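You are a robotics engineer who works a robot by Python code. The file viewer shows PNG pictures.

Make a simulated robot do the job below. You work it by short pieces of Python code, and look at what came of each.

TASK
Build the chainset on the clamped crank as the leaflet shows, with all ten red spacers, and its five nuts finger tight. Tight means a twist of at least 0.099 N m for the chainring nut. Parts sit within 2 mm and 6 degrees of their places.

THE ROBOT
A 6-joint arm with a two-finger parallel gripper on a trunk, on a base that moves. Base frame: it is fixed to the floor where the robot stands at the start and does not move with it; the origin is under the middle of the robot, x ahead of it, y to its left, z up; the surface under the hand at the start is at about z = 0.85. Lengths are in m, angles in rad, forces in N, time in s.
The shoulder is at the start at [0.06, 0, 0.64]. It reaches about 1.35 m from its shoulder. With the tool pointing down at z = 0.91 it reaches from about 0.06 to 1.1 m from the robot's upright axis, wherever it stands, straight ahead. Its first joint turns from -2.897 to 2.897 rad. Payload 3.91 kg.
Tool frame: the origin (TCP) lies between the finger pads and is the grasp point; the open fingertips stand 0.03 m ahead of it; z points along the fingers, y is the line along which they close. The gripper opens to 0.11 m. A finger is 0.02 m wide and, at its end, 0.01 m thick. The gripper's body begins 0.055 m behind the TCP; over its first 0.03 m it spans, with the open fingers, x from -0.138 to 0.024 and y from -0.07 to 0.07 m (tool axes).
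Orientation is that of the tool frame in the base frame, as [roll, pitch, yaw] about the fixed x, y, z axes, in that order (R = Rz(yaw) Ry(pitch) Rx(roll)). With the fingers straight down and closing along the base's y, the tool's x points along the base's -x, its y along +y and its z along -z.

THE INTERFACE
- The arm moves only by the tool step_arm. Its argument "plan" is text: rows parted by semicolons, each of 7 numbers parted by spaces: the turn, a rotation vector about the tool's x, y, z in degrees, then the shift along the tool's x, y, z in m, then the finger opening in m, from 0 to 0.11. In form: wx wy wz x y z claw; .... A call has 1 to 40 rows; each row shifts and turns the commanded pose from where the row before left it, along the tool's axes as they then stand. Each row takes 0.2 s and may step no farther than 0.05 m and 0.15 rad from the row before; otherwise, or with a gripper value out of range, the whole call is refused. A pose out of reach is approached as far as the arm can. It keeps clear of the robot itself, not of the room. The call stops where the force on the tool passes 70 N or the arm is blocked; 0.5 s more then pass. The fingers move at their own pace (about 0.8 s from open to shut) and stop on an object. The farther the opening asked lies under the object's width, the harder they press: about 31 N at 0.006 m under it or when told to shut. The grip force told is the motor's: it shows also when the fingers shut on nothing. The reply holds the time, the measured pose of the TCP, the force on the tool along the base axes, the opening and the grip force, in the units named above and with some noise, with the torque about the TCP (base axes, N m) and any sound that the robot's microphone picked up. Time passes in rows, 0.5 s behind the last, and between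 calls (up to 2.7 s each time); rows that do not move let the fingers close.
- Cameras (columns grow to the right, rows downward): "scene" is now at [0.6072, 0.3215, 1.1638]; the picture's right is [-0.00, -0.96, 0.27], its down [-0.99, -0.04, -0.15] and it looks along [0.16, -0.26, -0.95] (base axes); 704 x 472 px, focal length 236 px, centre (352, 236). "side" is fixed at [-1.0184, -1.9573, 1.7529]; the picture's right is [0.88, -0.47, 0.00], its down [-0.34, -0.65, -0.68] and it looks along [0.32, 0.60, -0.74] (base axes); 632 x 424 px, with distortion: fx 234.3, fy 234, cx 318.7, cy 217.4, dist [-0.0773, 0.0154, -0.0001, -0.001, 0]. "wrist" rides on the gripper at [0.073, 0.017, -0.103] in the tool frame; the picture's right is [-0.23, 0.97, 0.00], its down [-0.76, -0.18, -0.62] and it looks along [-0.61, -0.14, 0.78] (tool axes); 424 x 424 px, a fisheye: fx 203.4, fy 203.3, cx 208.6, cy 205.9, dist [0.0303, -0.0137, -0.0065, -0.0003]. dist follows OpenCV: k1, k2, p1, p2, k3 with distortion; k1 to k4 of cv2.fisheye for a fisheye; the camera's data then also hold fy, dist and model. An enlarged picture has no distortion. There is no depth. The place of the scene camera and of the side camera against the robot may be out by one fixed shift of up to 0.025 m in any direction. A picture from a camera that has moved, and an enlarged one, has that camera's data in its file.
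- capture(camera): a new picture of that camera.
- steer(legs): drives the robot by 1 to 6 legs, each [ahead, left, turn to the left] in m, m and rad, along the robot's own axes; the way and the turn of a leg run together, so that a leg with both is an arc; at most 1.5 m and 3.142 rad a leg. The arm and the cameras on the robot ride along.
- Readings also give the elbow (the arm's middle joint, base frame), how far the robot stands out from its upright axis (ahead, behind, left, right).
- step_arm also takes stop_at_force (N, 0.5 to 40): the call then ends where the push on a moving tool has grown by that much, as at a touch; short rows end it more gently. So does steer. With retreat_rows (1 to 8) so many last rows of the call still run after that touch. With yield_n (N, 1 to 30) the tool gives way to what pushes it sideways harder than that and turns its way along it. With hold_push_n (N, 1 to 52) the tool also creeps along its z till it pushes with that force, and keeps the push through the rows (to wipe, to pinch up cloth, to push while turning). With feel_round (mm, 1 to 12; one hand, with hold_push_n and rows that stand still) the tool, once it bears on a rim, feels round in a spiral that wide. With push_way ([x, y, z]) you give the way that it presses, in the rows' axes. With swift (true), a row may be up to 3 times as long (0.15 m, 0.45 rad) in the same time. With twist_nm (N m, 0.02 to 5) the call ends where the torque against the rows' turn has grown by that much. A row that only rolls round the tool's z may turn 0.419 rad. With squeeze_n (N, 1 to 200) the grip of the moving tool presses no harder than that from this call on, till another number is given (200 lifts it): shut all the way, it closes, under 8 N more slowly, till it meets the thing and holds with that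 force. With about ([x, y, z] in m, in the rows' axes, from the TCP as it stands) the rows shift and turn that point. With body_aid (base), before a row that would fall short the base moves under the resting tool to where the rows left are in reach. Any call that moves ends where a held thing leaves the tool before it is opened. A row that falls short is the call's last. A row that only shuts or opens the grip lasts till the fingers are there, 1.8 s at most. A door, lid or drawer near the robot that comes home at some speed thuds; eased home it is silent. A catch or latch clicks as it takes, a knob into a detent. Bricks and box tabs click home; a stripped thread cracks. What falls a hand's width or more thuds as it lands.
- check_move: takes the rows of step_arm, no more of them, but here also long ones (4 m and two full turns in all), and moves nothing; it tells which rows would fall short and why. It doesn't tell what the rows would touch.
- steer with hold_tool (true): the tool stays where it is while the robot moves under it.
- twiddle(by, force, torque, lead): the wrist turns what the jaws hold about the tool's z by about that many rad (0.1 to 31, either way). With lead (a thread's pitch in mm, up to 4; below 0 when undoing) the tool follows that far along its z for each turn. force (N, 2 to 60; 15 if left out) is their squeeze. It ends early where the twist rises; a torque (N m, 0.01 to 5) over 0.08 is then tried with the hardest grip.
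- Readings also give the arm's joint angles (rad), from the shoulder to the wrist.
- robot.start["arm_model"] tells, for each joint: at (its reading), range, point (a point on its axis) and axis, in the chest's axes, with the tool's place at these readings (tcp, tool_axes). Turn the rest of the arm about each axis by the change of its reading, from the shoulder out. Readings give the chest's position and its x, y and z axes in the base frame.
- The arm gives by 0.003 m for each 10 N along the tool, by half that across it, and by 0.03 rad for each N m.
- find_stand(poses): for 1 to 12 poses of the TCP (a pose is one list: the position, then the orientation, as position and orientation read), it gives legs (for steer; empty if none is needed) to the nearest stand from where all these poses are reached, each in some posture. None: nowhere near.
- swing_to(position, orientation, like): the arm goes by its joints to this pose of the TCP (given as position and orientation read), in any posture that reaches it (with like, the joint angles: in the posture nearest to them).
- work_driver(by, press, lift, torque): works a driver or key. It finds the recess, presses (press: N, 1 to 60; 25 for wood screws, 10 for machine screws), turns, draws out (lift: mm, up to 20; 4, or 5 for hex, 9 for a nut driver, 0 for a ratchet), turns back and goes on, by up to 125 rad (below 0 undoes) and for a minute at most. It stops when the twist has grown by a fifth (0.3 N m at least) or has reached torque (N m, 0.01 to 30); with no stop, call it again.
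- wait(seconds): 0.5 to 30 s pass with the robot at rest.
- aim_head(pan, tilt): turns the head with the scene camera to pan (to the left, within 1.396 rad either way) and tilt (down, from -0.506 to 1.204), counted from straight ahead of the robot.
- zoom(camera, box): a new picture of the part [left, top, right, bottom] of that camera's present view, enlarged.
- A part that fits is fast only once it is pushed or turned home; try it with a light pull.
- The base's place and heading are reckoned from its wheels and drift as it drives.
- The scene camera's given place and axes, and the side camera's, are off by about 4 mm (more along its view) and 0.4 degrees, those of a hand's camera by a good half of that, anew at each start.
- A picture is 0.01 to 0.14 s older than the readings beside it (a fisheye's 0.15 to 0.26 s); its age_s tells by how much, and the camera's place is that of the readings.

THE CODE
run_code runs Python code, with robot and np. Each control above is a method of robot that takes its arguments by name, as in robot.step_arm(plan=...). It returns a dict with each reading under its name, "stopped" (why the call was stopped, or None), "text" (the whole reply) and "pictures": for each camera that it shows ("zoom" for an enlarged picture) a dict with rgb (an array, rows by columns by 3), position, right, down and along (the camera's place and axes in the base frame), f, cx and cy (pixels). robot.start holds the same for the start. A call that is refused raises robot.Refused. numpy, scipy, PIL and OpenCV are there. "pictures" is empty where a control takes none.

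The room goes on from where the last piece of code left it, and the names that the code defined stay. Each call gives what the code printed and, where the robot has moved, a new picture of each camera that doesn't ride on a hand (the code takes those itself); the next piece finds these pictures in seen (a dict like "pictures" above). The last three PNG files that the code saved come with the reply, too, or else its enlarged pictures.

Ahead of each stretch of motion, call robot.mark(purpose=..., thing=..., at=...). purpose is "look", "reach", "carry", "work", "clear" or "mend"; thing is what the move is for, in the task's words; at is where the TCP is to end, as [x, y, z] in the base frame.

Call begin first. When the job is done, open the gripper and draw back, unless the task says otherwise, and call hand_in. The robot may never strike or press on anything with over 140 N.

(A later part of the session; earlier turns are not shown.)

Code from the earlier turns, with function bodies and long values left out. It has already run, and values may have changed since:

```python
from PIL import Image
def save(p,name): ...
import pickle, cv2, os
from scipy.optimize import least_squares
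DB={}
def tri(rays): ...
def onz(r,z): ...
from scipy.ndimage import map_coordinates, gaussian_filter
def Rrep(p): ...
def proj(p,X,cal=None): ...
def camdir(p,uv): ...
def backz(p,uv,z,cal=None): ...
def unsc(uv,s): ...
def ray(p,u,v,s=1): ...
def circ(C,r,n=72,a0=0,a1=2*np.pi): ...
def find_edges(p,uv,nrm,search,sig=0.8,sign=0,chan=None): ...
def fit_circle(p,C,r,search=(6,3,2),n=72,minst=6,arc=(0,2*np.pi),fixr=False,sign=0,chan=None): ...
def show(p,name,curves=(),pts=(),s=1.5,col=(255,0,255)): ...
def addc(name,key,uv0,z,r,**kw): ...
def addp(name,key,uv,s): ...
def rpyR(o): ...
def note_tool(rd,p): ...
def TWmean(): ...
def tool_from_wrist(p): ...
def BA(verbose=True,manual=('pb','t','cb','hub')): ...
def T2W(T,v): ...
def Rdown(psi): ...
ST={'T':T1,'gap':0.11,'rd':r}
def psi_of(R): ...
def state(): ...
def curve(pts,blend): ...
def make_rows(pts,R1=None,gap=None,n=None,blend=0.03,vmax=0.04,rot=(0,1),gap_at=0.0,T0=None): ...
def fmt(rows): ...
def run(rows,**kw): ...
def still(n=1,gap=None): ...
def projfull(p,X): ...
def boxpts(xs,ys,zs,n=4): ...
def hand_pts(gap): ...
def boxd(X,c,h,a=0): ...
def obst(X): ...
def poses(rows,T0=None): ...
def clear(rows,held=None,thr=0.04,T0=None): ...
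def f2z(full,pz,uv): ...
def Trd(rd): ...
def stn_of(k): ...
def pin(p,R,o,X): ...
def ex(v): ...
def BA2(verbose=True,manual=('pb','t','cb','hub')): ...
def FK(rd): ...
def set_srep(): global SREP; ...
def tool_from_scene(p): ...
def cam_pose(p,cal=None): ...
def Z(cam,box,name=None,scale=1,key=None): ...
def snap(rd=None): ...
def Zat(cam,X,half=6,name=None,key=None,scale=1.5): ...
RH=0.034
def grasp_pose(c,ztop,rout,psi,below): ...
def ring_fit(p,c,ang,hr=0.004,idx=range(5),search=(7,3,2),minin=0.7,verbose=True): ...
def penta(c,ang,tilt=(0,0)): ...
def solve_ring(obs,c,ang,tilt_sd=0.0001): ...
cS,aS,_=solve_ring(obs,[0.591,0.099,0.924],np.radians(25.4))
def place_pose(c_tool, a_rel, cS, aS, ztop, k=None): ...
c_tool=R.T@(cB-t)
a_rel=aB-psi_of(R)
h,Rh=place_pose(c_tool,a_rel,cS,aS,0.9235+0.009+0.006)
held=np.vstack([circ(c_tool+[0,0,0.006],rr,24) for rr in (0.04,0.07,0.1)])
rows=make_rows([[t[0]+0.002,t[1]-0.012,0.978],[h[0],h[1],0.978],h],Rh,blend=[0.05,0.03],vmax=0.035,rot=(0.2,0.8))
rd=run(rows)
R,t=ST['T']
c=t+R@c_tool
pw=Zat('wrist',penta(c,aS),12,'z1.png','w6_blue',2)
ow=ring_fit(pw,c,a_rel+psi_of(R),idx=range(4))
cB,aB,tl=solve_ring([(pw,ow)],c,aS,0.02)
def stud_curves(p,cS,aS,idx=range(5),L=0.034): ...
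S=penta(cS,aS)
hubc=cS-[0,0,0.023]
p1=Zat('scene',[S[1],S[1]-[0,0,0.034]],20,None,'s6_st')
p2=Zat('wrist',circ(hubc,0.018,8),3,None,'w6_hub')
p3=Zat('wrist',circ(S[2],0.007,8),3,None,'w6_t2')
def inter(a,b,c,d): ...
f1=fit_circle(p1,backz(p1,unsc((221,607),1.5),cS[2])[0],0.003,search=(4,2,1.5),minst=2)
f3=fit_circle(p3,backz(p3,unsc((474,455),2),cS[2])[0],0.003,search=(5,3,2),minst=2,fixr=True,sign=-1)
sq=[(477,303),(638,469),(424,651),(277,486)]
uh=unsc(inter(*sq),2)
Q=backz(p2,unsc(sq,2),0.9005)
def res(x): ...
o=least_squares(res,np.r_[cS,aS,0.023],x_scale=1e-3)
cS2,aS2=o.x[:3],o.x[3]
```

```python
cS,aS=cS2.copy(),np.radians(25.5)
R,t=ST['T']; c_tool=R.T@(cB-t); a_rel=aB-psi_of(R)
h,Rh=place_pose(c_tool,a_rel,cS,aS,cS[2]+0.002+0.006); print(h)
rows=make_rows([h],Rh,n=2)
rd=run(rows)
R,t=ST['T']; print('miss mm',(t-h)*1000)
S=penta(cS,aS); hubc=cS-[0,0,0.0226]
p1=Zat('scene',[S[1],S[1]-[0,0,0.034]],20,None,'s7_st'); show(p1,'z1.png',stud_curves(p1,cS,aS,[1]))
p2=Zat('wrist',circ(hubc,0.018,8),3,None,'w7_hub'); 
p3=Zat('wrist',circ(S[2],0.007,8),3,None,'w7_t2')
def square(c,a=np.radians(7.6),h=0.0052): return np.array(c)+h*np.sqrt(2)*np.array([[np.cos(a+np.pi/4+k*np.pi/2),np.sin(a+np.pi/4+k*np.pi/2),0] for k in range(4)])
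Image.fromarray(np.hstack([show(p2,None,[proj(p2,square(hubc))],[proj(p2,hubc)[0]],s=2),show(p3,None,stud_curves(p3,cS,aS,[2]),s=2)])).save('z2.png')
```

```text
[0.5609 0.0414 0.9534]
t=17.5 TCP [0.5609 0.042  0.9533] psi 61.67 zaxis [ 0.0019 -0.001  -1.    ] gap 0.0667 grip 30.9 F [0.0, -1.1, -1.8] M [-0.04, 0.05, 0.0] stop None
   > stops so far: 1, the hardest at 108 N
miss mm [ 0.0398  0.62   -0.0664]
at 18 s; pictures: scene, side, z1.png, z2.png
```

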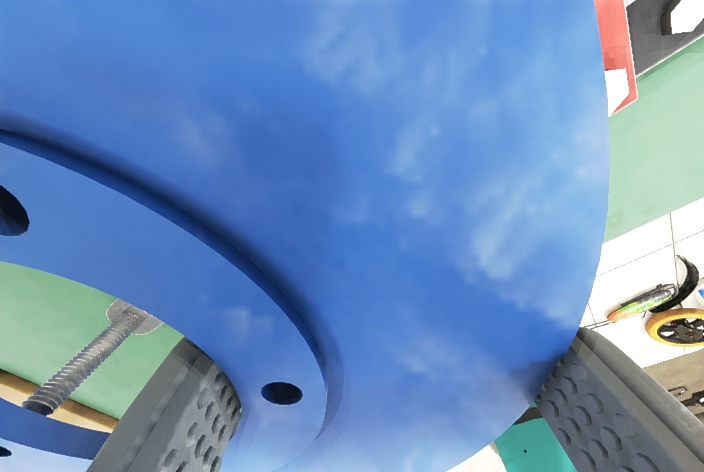

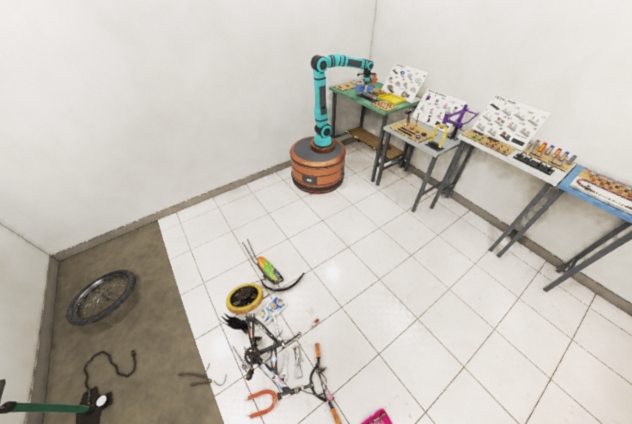

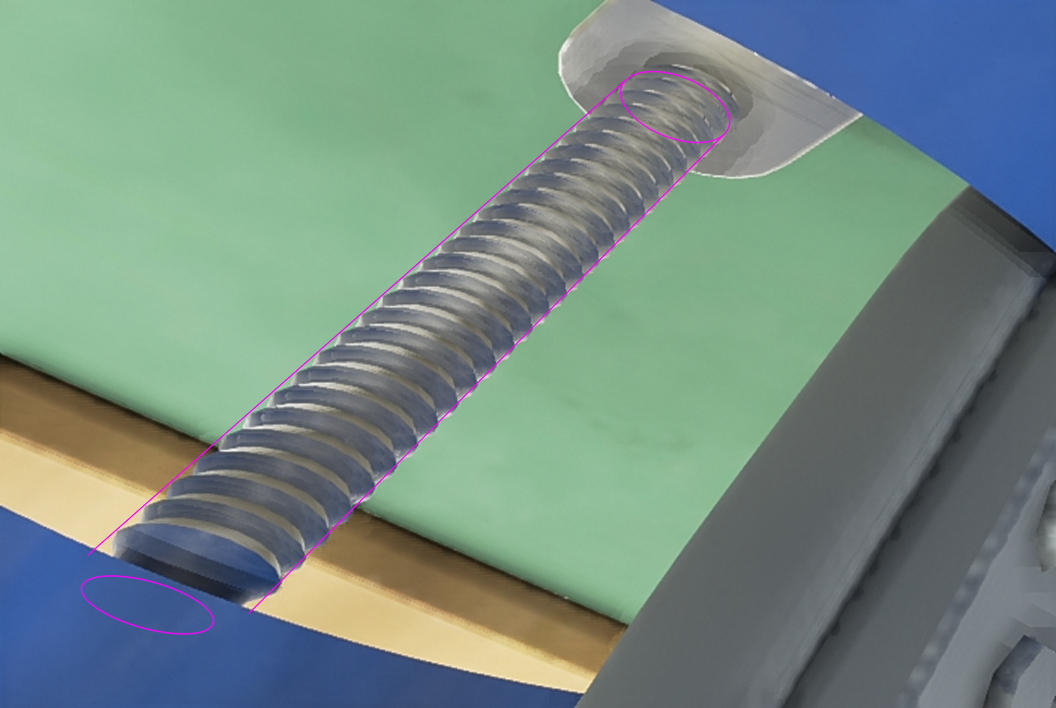

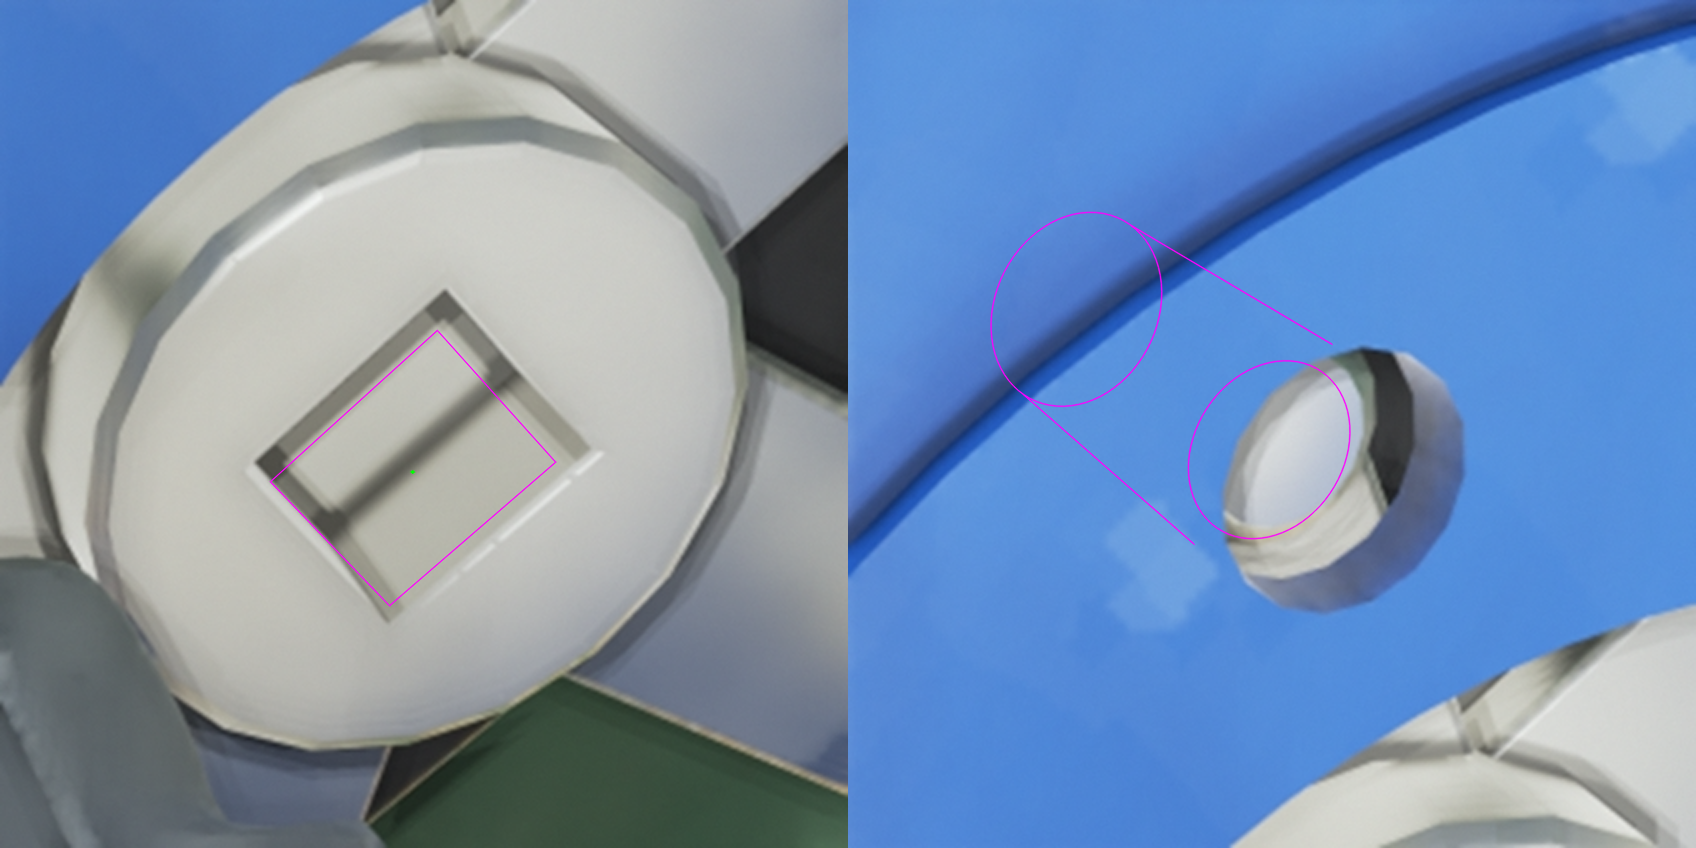

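```python
uh=unsc(inter((446,286),(605,453),(391,627),(245,469)),2)
c=t+R@c_tool
for dz in (-0.0005,0,0.0005): print(dz,(backz(p2,uh,hubc[2]+dz)[0]-c)*1000)
print(rd['position'],rd['orientation'],tool_from_wrist(ST['w'])[1])
# stud 1 flank points in the head picture
ptsL=unsc([(140,520),(400,275),(590,125)],1.5); ptsR=unsc([(305,560),(500,368),(680,185)],1.5)
o=cam_pose(p1)[1]
def az(uv): d=backz(p1,uv,0.91)-o; return np.arctan2(d[:,1],d[:,0])
a=(az(ptsL)+az(ptsR))/2; hole=penta(c,a_rel+psi_of(R))[1]; d=hole-o
print('stud 1 across offset mm',(a-np.arctan2(d[1],d[0]))*np.hypot(*d[:2])*1000,'dir',np.degrees(a.mean())+90,'dia',np.abs(az(ptsL)-az(ptsR))*np.hypot(*d[:2])*1000)
```

```text
-0.0005 [ -0.2363  -0.0325 -31.0333]
0 [ -0.5086  -0.0567 -30.5333]
0.0005 [ -0.7808  -0.0809 -30.0333]
[0.5605, 0.042, 0.9539] [3.141, 0.002, 2.648] [0.561 0.043 0.954]
stud 1 across offset mm [0.7005 0.5043 0.9474] dir 191.1017495056369 dia [7.5294 8.3693 7.4475]
at 18 s; pictures: none, as the robot has not moved
```

```python
def rel_rows(ds,gap=None,dpsi=0):
    R=ST['T'][0]; return [np.r_[0,0,(-np.degrees(dpsi) if i==0 else 0),R.T@np.array(d,float),ST['gap'] if gap is None else gap] for i,d in enumerate(ds)]
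def dn(*zs): return [[0,0,-z] for z in zs]
rows=rel_rows([[-0.0005,-0.0001,-0.001]]+dn(.0015,.0015,.002,.004,.005,.005,.005,.004,.002,.0015))
rd=run(rows,stop_at_force=6)
R,t=ST['T']; c=t+R@c_tool
pw=Zat('wrist',penta(c,aS),12,'z1.png','w8_blue',2)
```

```text
t=20.2 TCP [0.5609 0.0418 0.9199] psi 61.66 zaxis [ 0.0014 -0.0007 -1.    ] gap 0.0667 grip 30.5 F [-1.1, -1.3, -1.1] M [-0.11, 0.08, 0.01] stop None
   > stops so far: 1, the hardest at 108 N
at 20 s; pictures: scene, side, z1.png
```

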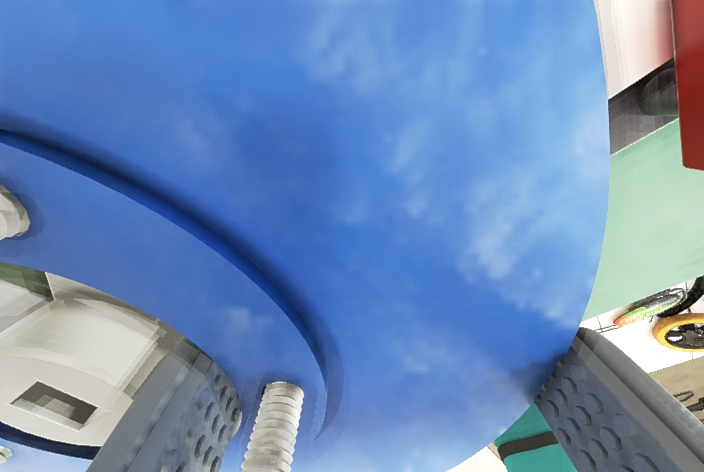

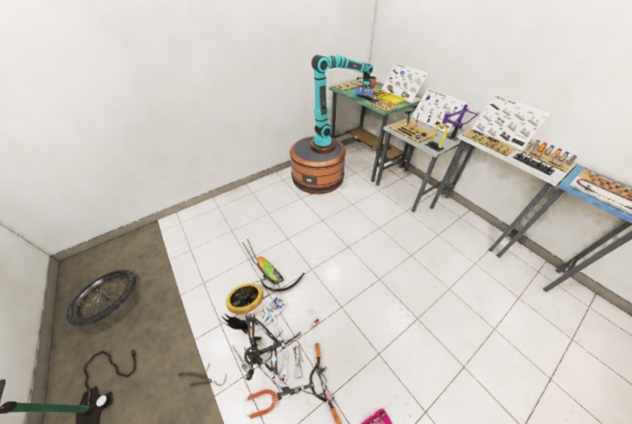

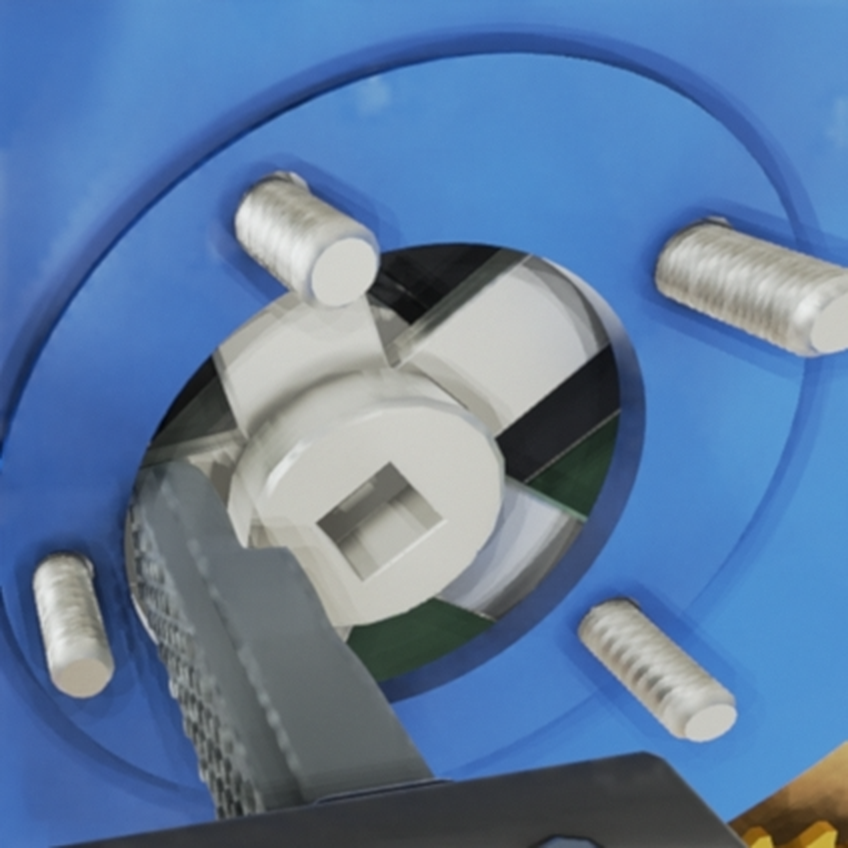

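```python
def tip_fit(p,cS,aS,idx=range(5),search=(7,3,2),verbose=True):
    out={}
    for i in idx:
        X=penta(cS,aS)[i]; uv=proj(p,X)[0]; H,W=p['rgb'].shape[:2]
        if not(12<uv[0]<W-12 and 12<uv[1]<H-12): continue
        f=fit_circle(p,X,0.003,search=search,minst=2)
        if f is None: continue
        if verbose: print(' ',p['cam'],'tip',i,(f['C']-X)[:2]*1000,round(f['r']*1000,2),round(f['res'],2),round(f['inl'],2))
        if f['inl']>=0.6 and abs(f['r']-0.003)<0.00025: out[i]=f['uv']
    return out
obs=[]
for i in range(4):
    p=Zat('wrist',circ(penta(cS,aS)[i],0.006,8),4); obs.append((p,tip_fit(p,cS,aS,[i],search=(10,4,2))))
solve_ring(obs,cS,aS)
RINGS={}
for nm_,key,pts in [('silver','s0_silver',[(489,201),(357,337),(499,487),(703,434),(692,265)]),('black','s0_bg',[(253,200),(157,346),(292,497),(459,437),(432,261)]),('gold','s0_bg',[(773,223),(710,350),(823,483),(947,430),(914,275)])]:
    p=DB[key]; o={}
    for i,q in enumerate(pts):
        f=fit_circle(p,backz(p,unsc(q,1.5),0.874)[0],0.0041,search=(4,2,1.5),minst=3); o[i]=f['uv']
    X=backz(p,list(o.values()),0.874); c=X.mean(0); a=np.arctan2(*(X[0]-c)[[1,0]])
    c,a,_=solve_ring([(p,o)],c,a); RINGS[nm_]=dict(c=c,a=a)
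def topview(p,c,half,px=4000):
    n=int(2*half*px); g=(np.arange(n)+0.5)/px-half
    X=np.stack([c[0]+g[None,:]+0*g[:,None],c[1]-g[:,None]+0*g[None,:],np.full((n,n),c[2])],-1).reshape(-1,3)
    uv=proj(p,X).reshape(n,n,2).astype(np.float32); return cv2.remap(p['rgb'],uv[...,0],uv[...,1],cv2.INTER_CUBIC)
def teeth(p,c,r0,r1):
    a=np.linspace(0,2*np.pi,1440,endpoint=False); rr=np.arange(r0,r1,0.0001)
    X=c+np.stack([rr[None]*np.cos(a)[:,None],rr[None]*np.sin(a)[:,None],0*rr[None]*a[:,None]],-1); uv=proj(p,X.reshape(-1,3)).reshape(len(a),len(rr),2)
    im=np.stack([map_coordinates(p['rgb'][...,k].astype(float),[uv[...,1],uv[...,0]],order=1) for k in range(3)],-1)
    d=np.linalg.norm(im-im[:,:5].mean(1,keepdims=True),axis=-1)>22; e=rr[np.argmax(d,1)]
    e2=np.clip(e,np.percentile(e,10),np.percentile(e,90)); F=np.fft.rfft(e2-e2.mean()); n=np.argmax(np.abs(F[15:80]))+15
    ph=(-np.angle(F[n])/n)%(2*np.pi/n); tips=[e[int(round((ph+k*2*np.pi/n)/(2*np.pi)*1440))%1440] for k in range(n)]
    return n,ph,np.median(tips),np.percentile(e,10)
for nm_,key,r0,r1 in [('silver','s0_silver',0.080,0.1),('black','s0_bg',0.06,0.085),('gold','s0_bg',0.05,0.07)]:
    n,ph,rt,rr=teeth(DB[key],RINGS[nm_]['c'],r0,r1); RINGS[nm_].update(n=n,ph=ph,rt=rt); print(nm_,n,np.degrees(ph),rt,rr)
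Image.fromarray(np.hstack([topview(DB[k],RINGS[n]['c'],0.1,2500) for n,k in [('silver','s0_silver'),('black','s0_bg'),('gold','s0_bg')]])).save('z1.png')
```

```text
wrist tip 0 [-0.5571 -0.3624] 2.94 0.14 0.99
  wrist tip 1 [-0.0935 -0.4518] 2.94 0.23 1.0
  wrist tip 2 [ 0.1885 -0.203 ] 2.96 0.25 0.88
  wrist tip 3 [0.0447 0.0303] 2.95 0.19 0.83
ring c [0.5928 0.0993 0.9234] ang 25.50 tilt [-0. -0.] rms px 0.68 sd [0.0381 0.0238 0.0561 0.5336 0.1088 0.1008]
ring c [0.7734 0.4452 0.8743] ang 25.39 tilt [-0. -0.] rms px 0.03 sd [0.2064 0.1511 0.3378 1.199  0.1    0.1   ]
ring c [0.7675 0.2578 0.8743] ang 25.39 tilt [-0. -0.] rms px 0.06 sd [0.2226 0.1078 0.3724 1.3006 0.1    0.1   ]
ring c [0.788  0.0992 0.8743] ang 25.42 tilt [-0. -0.] rms px 0.04 sd [0.2916 0.369  0.4422 1.5685 0.1    0.0999]
silver 45 1.3930189564079107 0.0940000000000004 0.08720000000000021
black 35 4.843377001238965 0.07360000000000039 0.0671000000000002
gold 30 7.414597312633898 0.06320000000000038 0.056700000000000195
at 20 s; pictures: z1.png
```

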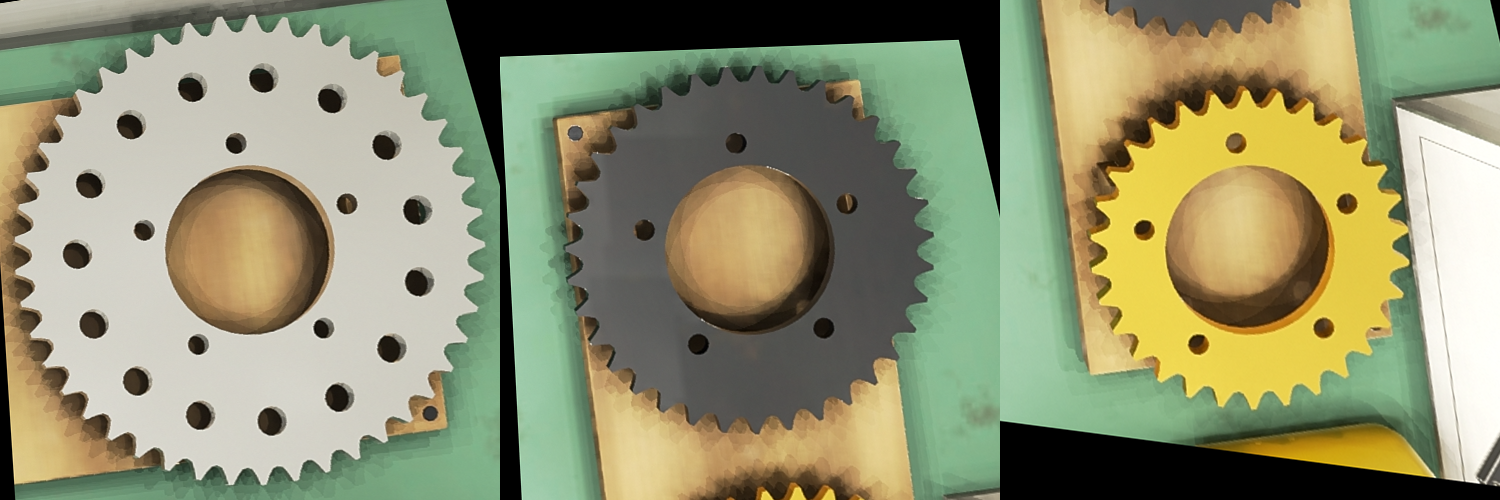

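```python
cS=np.array([0.5925,0.0993,0.9238]); aS=np.radians(25.45)
robot.mark(purpose='clear',thing='blue chain guard',at=[0.561,0.042,0.97])
rd=run(still(1,0.074))
R,t=ST['T']
pw=Zat('wrist',penta(cS-[0,0,0.028],aS),16,None,'w9_blue')
for z in (0.895,0.896,0.897):
    f=fit_circle(pw,[cS[0],cS[1],z],0.052,search=(8,3,2),n=144); print(z,f['C']-cS,f['r'],f['res'],f['inl'])
    f=fit_circle(ST['s'],[cS[0],cS[1],z-0.003],0.1,search=(14,3,2),n=360,fixr=True); print('   rim',f['C']-cS,f['r'],f['res'],f['inl'])
show(pw,'z1.png',[proj(pw,circ([cS[0],cS[1],0.896],0.052))],s=2);
```

```text
t=20.9 TCP [0.5607 0.042  0.9201] psi 61.66 zaxis [ 0.0001 -0.0017 -1.    ] gap 0.0736 grip 0.1 F [-0.1, 0.0, 0.8] M [0.01, 0.0, -0.05] stop None
   > mean force: [-0.82, -1.41, -0.39]
   > stops so far: 1, the hardest at 108 N
0.895 [ 0.0005  0.0004 -0.0288] 0.05233551116964263 0.07563904888589339 0.7361111111111112
   rim [-0.0007 -0.0002 -0.0318] 0.1 0.15130272936432845 0.17777777777777778
0.896 [-0.0002  0.0003 -0.0278] 0.05193606583892973 0.07562216389030196 0.7361111111111112
   rim [ 0.0011  0.0004 -0.0308] 0.1 0.3384934416920153 0.16111111111111112
0.897 [-0.0009  0.0003 -0.0268] 0.05153663177235803 0.07567472229581118 0.7361111111111112
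   rim [ 0.0048 -0.0007 -0.0298] 0.1 0.22209174161475284 0.11388888888888889
at 21 s; pictures: scene, side, z1.png
```

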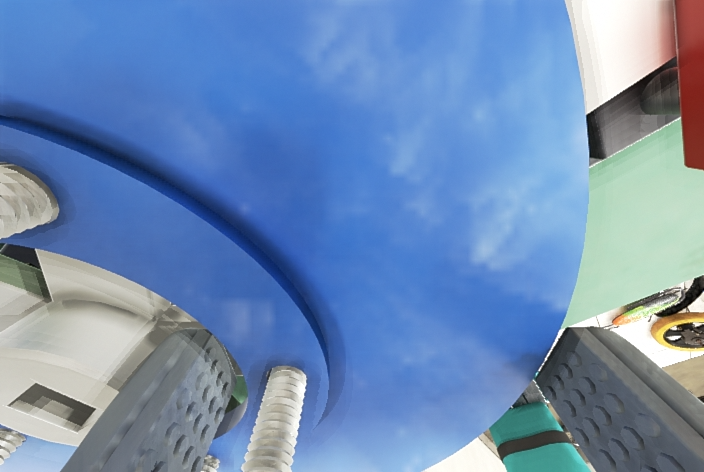

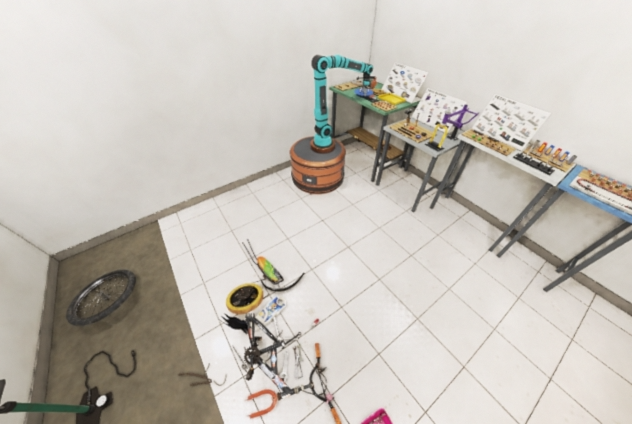

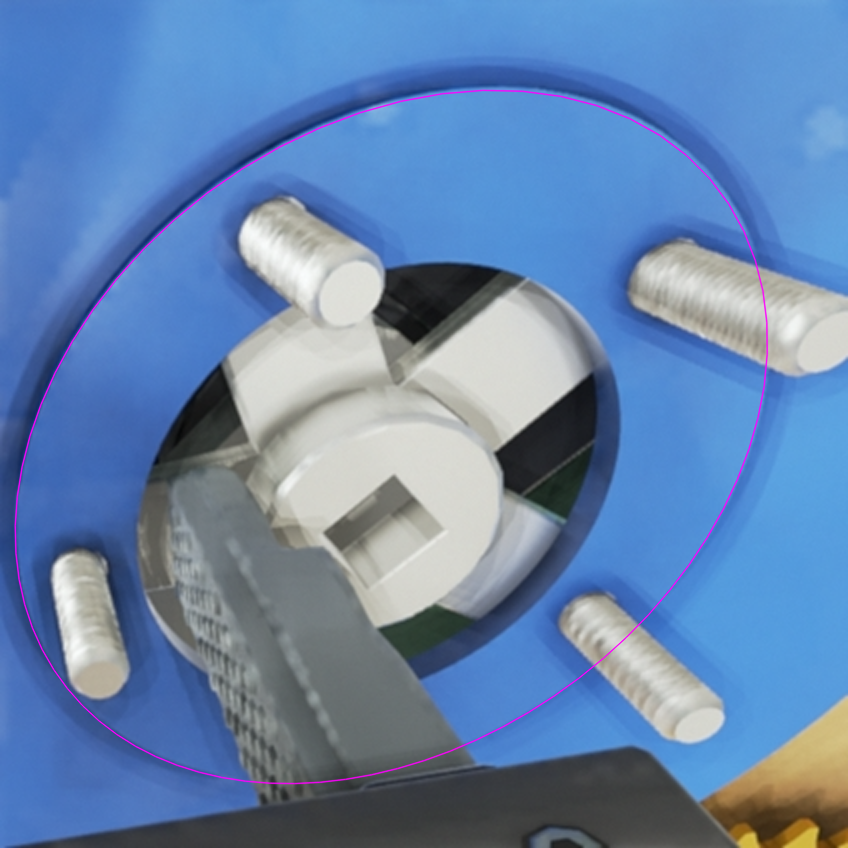

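```python
def go(pts,R1=None,gap=None,held=None,minc=0.004,ignore=(),kw={},**k):
    rows=make_rows(pts,R1,gap,**k); b=clear(rows,held,thr=0.03)
    bad=[(n,v) for n,v in b.items() if v[0]<minc and n not in ignore and not(n[1]=='studs' and n[0] in('fingers','held'))]
    assert not bad,bad
    cm=robot.check_move(plan=fmt(rows))['text']; assert 'every row is in reach' in cm,cm
    return run(rows,**kw)
def look_ring(c,a,tilt_sd=0.0001,name=None,use_scene=True,search=(9,3,2)):
    X=penta(c,a); obs=[]
    pw=Zat('wrist',X,12); obs.append((pw,ring_fit(pw,c,a,search=search,verbose=False)))
    if use_scene:
        uv=proj(ST['s'],X)
        for i in range(5):
            if 20<uv[i,0]<684 and 20<uv[i,1]<452:
                p=Zat('scene',circ(X[i],0.007,8),10); obs.append((p,ring_fit(p,c,a,idx=[i],search=(40,10,4,2),verbose=False)))
    print('holes used',[(p['cam'],list(o)) for p,o in obs])
    c,a,tl=solve_ring(obs,c,a,tilt_sd)
    if name: show(pw,name,[proj(pw,circ(x,0.0041)) for x in penta(c,a,tl)],s=2)
    return c,a,tl
Rg=RINGS['silver']; psi=np.radians(65.4); rout=0.0943
g=grasp_pose(Rg['c'],0.8743,rout,psi,0.0055); hov=g+[0,0,0.02]; t=ST['T'][1]
robot.mark(purpose='reach',thing='silver chainring',at=[float(v) for v in g])
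rd=go([[t[0],t[1],0.985],[hov[0],hov[1],0.975],hov],Rdown(psi),blend=[0.03,0.05],rot=(0.2,0.9))
c,a,tl=look_ring(Rg['c'],Rg['a'],name='z1.png')
```

```text
rows 18 clearance: {'fingers-studs': (-0.031, 0), 'head-studs': (0.023, 0)}
t=25.5 TCP [0.7459 0.389  0.9215] psi 65.63 zaxis [ 0.0004  0.0028 -1.    ] gap 0.0736 grip 0.1 F [-0.1, -0.9, 0.4] M [0.01, 0.02, 0.0] stop None
   > stops so far: 1, the hardest at 108 N
holes used [('wrist', [0, 2, 3]), ('scene', [1]), ('scene', []), ('scene', []), ('scene', [])]
ring c [0.7734 0.446  0.8741] ang 25.41 tilt [0. 0.] rms px 0.72 sd [0.0492 0.0783 0.0353 1.3581 0.1003 0.1   ]
at 26 s; pictures: scene, side, z1.png
```

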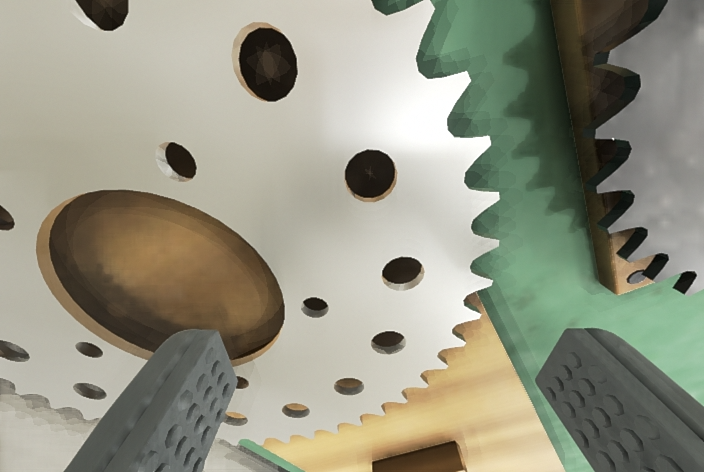

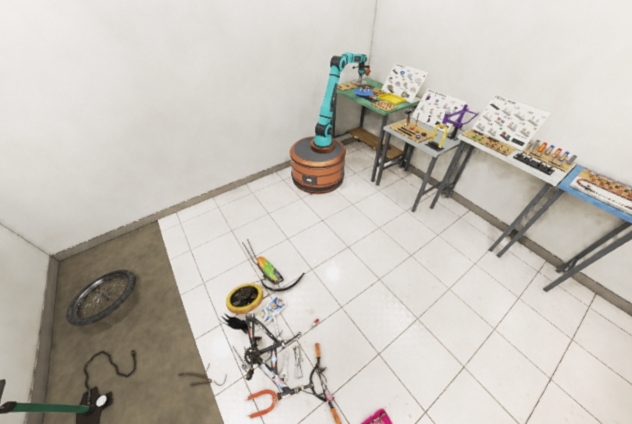

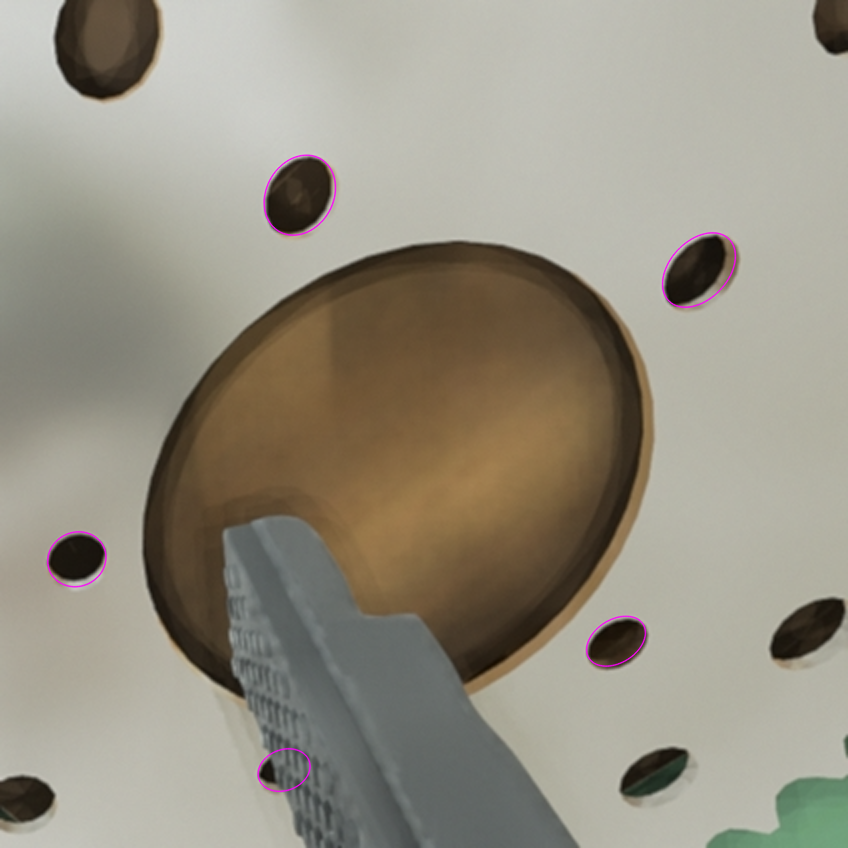

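```python
def finger_hidden(p,X,gap=None,m=0.001):
    R,t=p['T']; o=R.T@(cam_pose(p)[1]-t); Y=(np.atleast_2d(X)-t)@R; h=(ST['rd']['finger_gap'] if gap is None else gap)/2
    hid=np.zeros(len(Y),bool)
    boxes=[((-.01,h-.0005,-.06),(.01,h+.0105,.03)),((-.01,-h-.0105,-.06),(.01,-h+.0005,.03)),((-.01,h,-.06),(.01,h+.017,.008)),((-.01,-h-.017,-.06),(.01,-h,.008)),((-.025,-.075,-.09),(.025,.075,-.054))]
    for lo,hi in boxes:
        d=Y-o; d[np.abs(d)<1e-9]=1e-9; a=(np.array(lo)-m-o)/d; b=(np.array(hi)+m-o)/d
        t0=np.minimum(a,b).max(1); t1=np.maximum(a,b).min(1); hid|=(t0<t1)&(t0<1)&(t1>0)
    return hid
def fit_edges(pics,model,x0,prior=None,search=(5,3,2),minst=5,verbose=True,mm=True,sig=0.8):
    # model(x,campos)-> points (N,3), tangents (N,3); the selection is made by model(x,campos,x_sel)
    x=np.array(x0,float)
    for s in search:
        D=[]; xs=x.copy()
        for p in pics:
            o=cam_pose(p)[1]; X,Tg=model(x,o,xs); uv=proj(p,X); tg=proj(p,X+1e-4*Tg)-uv
            nr=np.stack([tg[:,1],-tg[:,0]],1); nr/=np.linalg.norm(nr,axis=1,keepdims=True)+1e-12
            R_,_=cam_pose(p); dep=np.median((X-o)@R_[:,2]); pxmm=p['f']/dep*1e-3
            sp=max(2.0,s*pxmm/5)   # search in units of 0.2 mm
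            e,st=find_edges(p,uv,nr,sp,sig=sig); H,W=p['rgb'].shape[:2]
            ok=(st>minst)&~finger_hidden(p,X)&(uv[:,0]>3)&(uv[:,1]>3)&(uv[:,0]<W-4)&(uv[:,1]<H-4)
            D.append((p,o,e,nr,ok,max(0.4,0.06*pxmm)))
        def res(x):
            out=[((proj(p,model(x,o,xs)[0])-e)*nr).sum(1)[ok]/sg for p,o,e,nr,ok,sg in D]
            return np.concatenate(out)
        def resp(x):
            r_=res(x); r_=np.sign(r_)*np.sqrt(np.log1p(r_*r_))/2
            return np.r_[r_,prior(x)] if prior else r_
        o_=least_squares(resp,x,x_scale=1e-3); x=o_.x
    r_=res(x); k=0; info=[]
    for p,o,e,nr,ok,sg in D:
        n=ok.sum(); info.append((p['cam'][0],int(n),round(float((np.abs(r_[k:k+n])<1.5).mean()),2) if n else 0)); k+=n
    if verbose: print('  edges',info)
    return x
def cpts(C,r,n):
    a=np.linspace(0,2*np.pi,n,endpoint=False); u=np.stack([np.cos(a),np.sin(a),0*a],1)
    return np.array(C)+r*u,np.stack([-u[:,1],u[:,0],0*a],1),u
def ring_model(th=0.003,hr=0.00413):
    def geo(x):
        Xs=[];Ts=[];Cs=[];Rs=[];Us=[]
        for C,r_,n in [(x[:3],RH,90)]+[(q,hr,24) for q in penta(x[:3],x[3])]:
            X,T,u=cpts(C,r_,n); Xs.append(X);Ts.append(T);Us.append(u);Cs.append(np.tile(C,(n,1)));Rs.append(np.full(n,r_))
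        X=np.vstack(Xs); X[:,2]+=(X[:,0]-x[0])*x[4]+(X[:,1]-x[1])*x[5]
        return X,np.vstack(Ts),np.vstack(Us),np.vstack(Cs),np.concatenate(Rs)
    def model(x,o,xs):
        X,T,U,C,Rr=geo(x); Xs,_,_,Cs,_=geo(xs); B=Xs-[0,0,th]
        up=B+(o-B)*(th/(o[2]-B[:,2]))[:,None]; inside=Rr-np.linalg.norm((up-Cs)[:,:2],axis=1)
        visb=inside>0.0004; near=inside<-0.0003
        return np.vstack([X[near],X[visb]-[0,0,th],X[inside>0.0008]]),np.vstack([T[near],T[visb],T[inside>0.0008]])
    return model
def show_model(p,model,x,name=None,s=2):
    X,_=model(x,cam_pose(p)[1],x); X=X[~finger_hidden(p,X)]
    im=cv2.resize(p['rgb'],None,fx=s,fy=s,interpolation=cv2.INTER_CUBIC).copy()
    for q in proj(p,X):
        q=(q+0.5)*s-0.5
        if np.abs(q).max()<1e4: cv2.circle(im,(int(round(q[0]*16)),int(round(q[1]*16))),16,(255,0,255),-1,cv2.LINE_AA,4)
    if name: Image.fromarray(im).save(name)
    return im
def look_ring(c,a,tilt_sd=0.0005,name=None,th=0.003,search=(8,4,2,2)):
    pw=Zat('wrist',penta(c,a),12); ps=Zat('scene',circ(c,0.05,16),5); m=ring_model(th)
    x=fit_edges([pw,ps],m,np.r_[c,a,0,0],lambda x:x[4:]/tilt_sd,search)
    print('ring',x[:3],'ang %.2f'%np.degrees(x[3]),'tilt',x[4:])
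    if name:
        a_,b_=show_model(pw,m,x,s=1.67),show_model(ps,m,x,s=1.5); h=min(len(a_),len(b_)); Image.fromarray(np.hstack([a_[:h],b_[:h]])).save(name)
    return x[:3],x[3],x[4:]
c,a,tl=look_ring(c,a,name='z1.png')
g=grasp_pose(c,c[2],rout,psi,0.0055); print(g)
assert np.linalg.norm(g[:2]-ST['T'][1][:2])<0.003 and abs(c[2]-0.8742)<0.001
rd=run(make_rows([g],Rdown(psi),n=4),stop_at_force=8)
print('miss',(ST['T'][1]-g)*1000)
```

```text
edges [('w', 74, 0.19), ('s', 192, 0.91)]
ring [0.7734 0.4456 0.8742] ang 25.33 tilt [-0.0001 -0.    ]
[0.747  0.388  0.8987]
t=27.2 TCP [0.7462 0.387  0.8987] psi 65.63 zaxis [ 0.0001  0.0027 -1.    ] gap 0.0736 grip 0.1 F [-0.1, 0.1, -0.2] M [-0.01, -0.01, 0.01] stop None
   > stops so far: 1, the hardest at 108 N
miss [-0.7948 -0.9544  0.0233]
at 27 s; pictures: scene, side, z1.png
```

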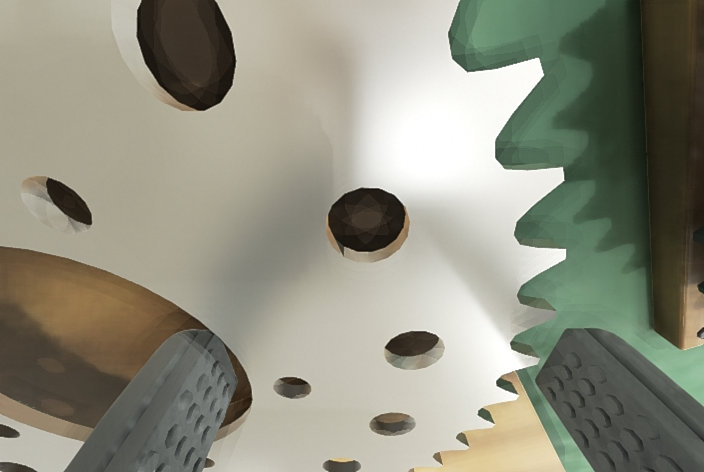

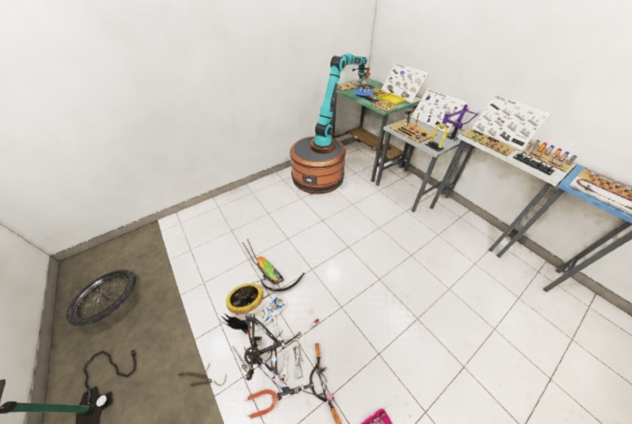

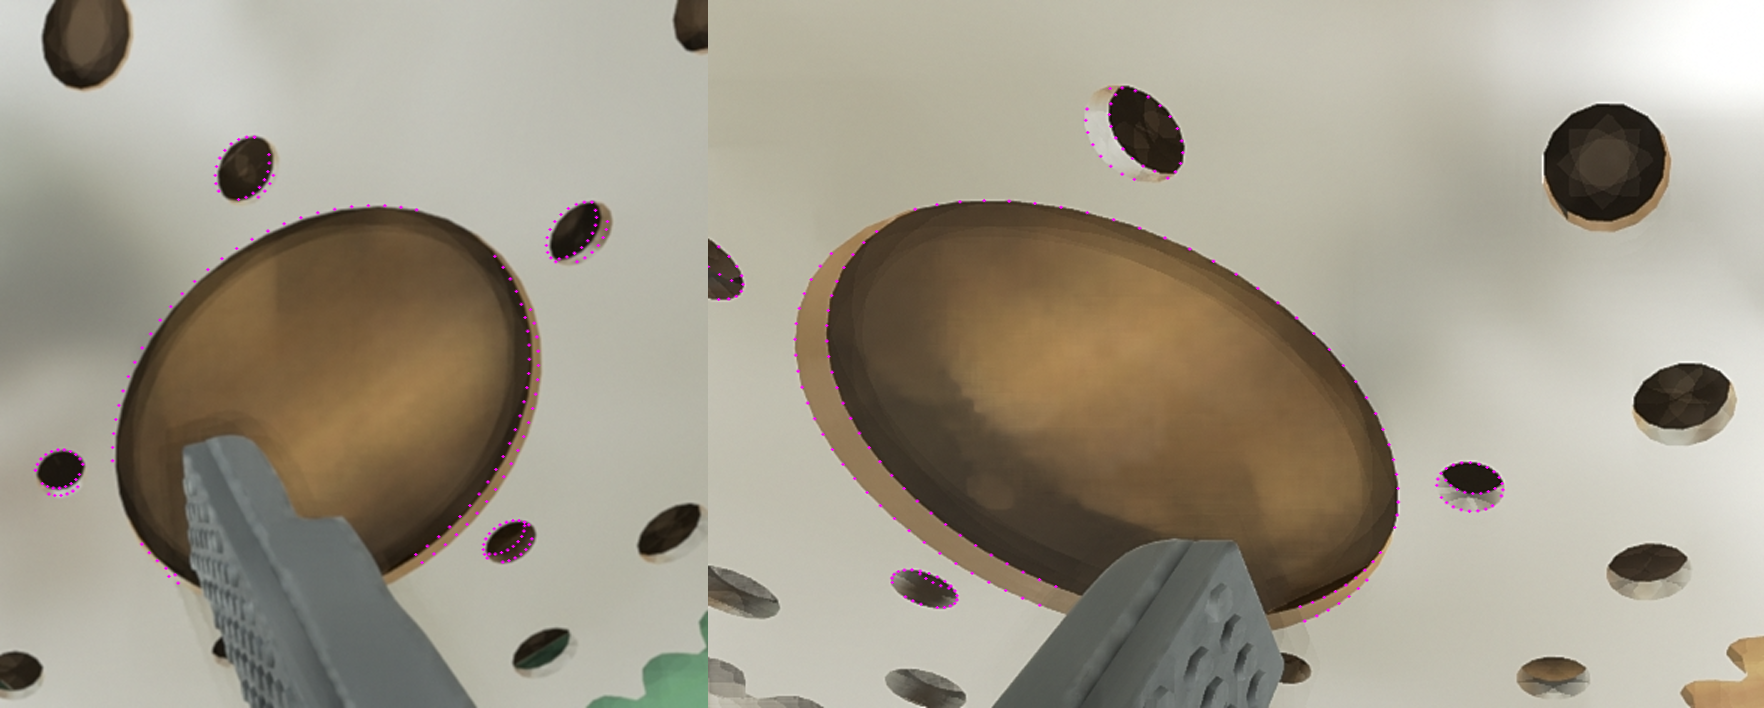

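```python
def look_ring2(c,a,tilt_sd=0.0005,th=0.003,search=(8,4,2,2),name=None,cams=('wrist','scene')):
    m=ring_model(th); out={}; ims=[]
    for cam in cams:
        p=Zat(cam,penta(c,a),12) if cam=='wrist' else Zat('scene',circ(c,0.05,16),5)
        x=fit_edges([p],m,np.r_[c,a,0,0],lambda x:x[4:]/tilt_sd,search); out[cam]=x
        R,t=ST['T']; print(cam,'ring',x[:3],'ang %.2f'%np.degrees(x[3]),'tilt',x[4:],'in tool',R.T@(x[:3]-t),'rel %.2f'%np.degrees(x[3]-psi_of(R)))
        ims.append(show_model(p,m,x,s=1.67 if cam=='wrist' else 1.5))
    if name: h=min(len(i) for i in ims); Image.fromarray(np.hstack([i[:h] for i in ims])).save(name)
    return out
o=look_ring2(c,a,name='z1.png'); print(rd['position'],rd['orientation'],tool_from_wrist(ST['w'])[1])
```

```text
edges [('w', 179, 0.94)]
wrist ring [0.7735 0.4463 0.8739] ang 25.34 tilt [-0.0001  0.    ] in tool [-0.0004  0.0652  0.025 ] rel -40.28
  edges [('s', 111, 0.86)]
scene ring [0.7732 0.4458 0.874 ] ang 25.38 tilt [ 0.     -0.0001] in tool [-0.0003  0.0646  0.0248] rel -40.25
[0.7471, 0.387, 0.8998] [3.139, 0.001, 2.716] [0.7459 0.3874 0.9003]
at 27 s; pictures: z1.png
```

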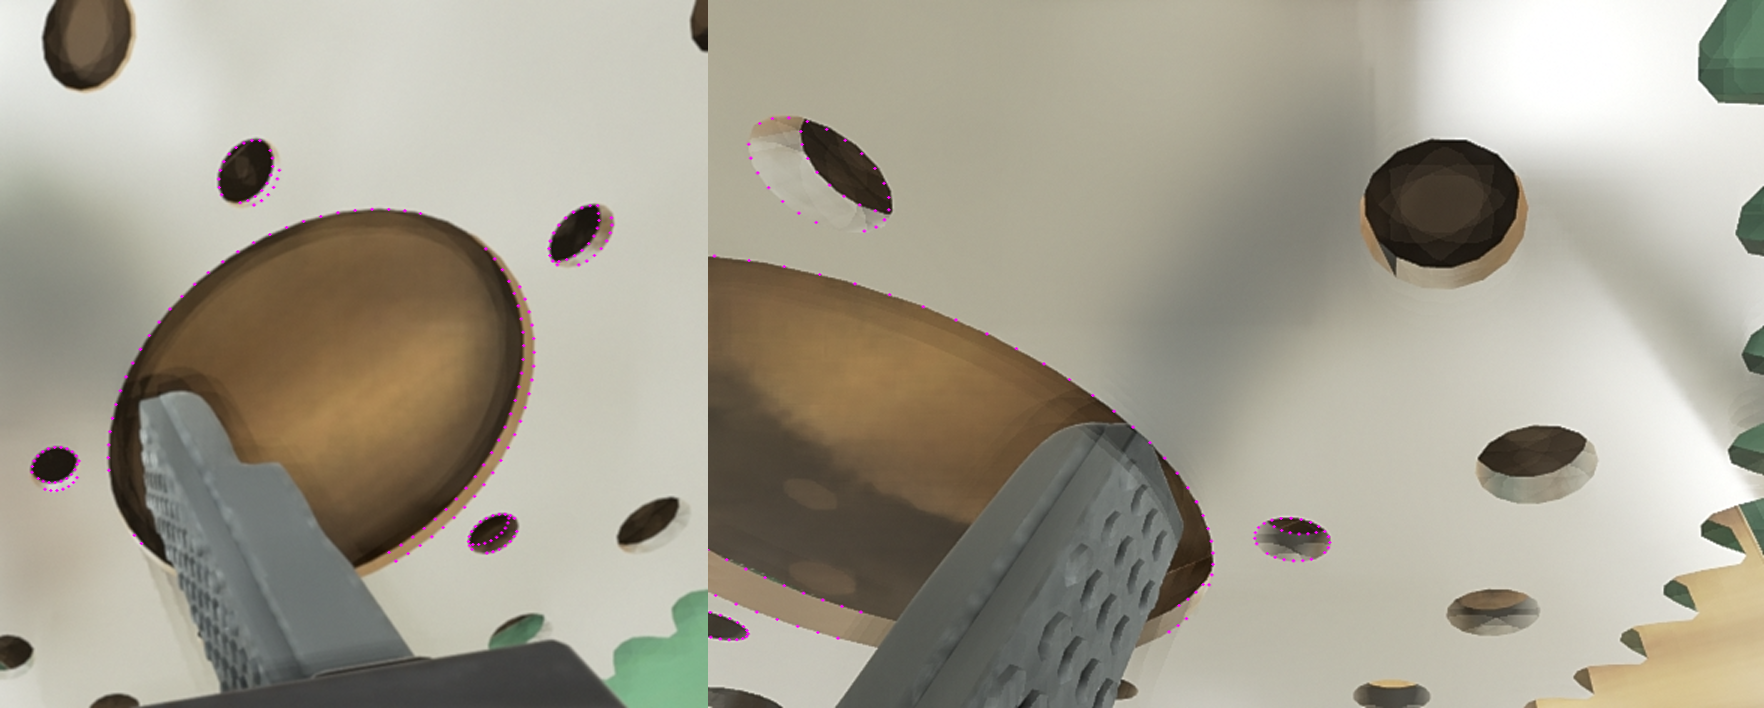

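```python
rd=run(still(1,0.0)+still(1,0.0))
R,t=ST['T']; c=t+R@np.array([0,0.0634,0.0249])
o=look_ring2(c,a,name='z1.png')
```

```text
t=27.9 TCP [0.7465 0.3873 0.899 ] psi 65.27 zaxis [-0.0009  0.0023 -1.    ] gap 0.0612 grip 30.7 F [0.5, -0.7, 1.7] M [0.02, -0.15, -0.06] stop None
   > mean force: [-0.26, -0.18, 0.43]
   > stops so far: 1, the hardest at 108 N
  edges [('w', 179, 0.93)]
wrist ring [0.7736 0.4445 0.8743] ang 25.12 tilt [-0.0001  0.    ] in tool [-0.0008  0.0632  0.0248] rel -40.15
  edges [('s', 109, 0.91)]
scene ring [0.7733 0.444  0.8743] ang 25.14 tilt [ 0.     -0.0001] in tool [-0.0006  0.0626  0.0248] rel -40.13
at 28 s; pictures: scene, side, z1.png
```

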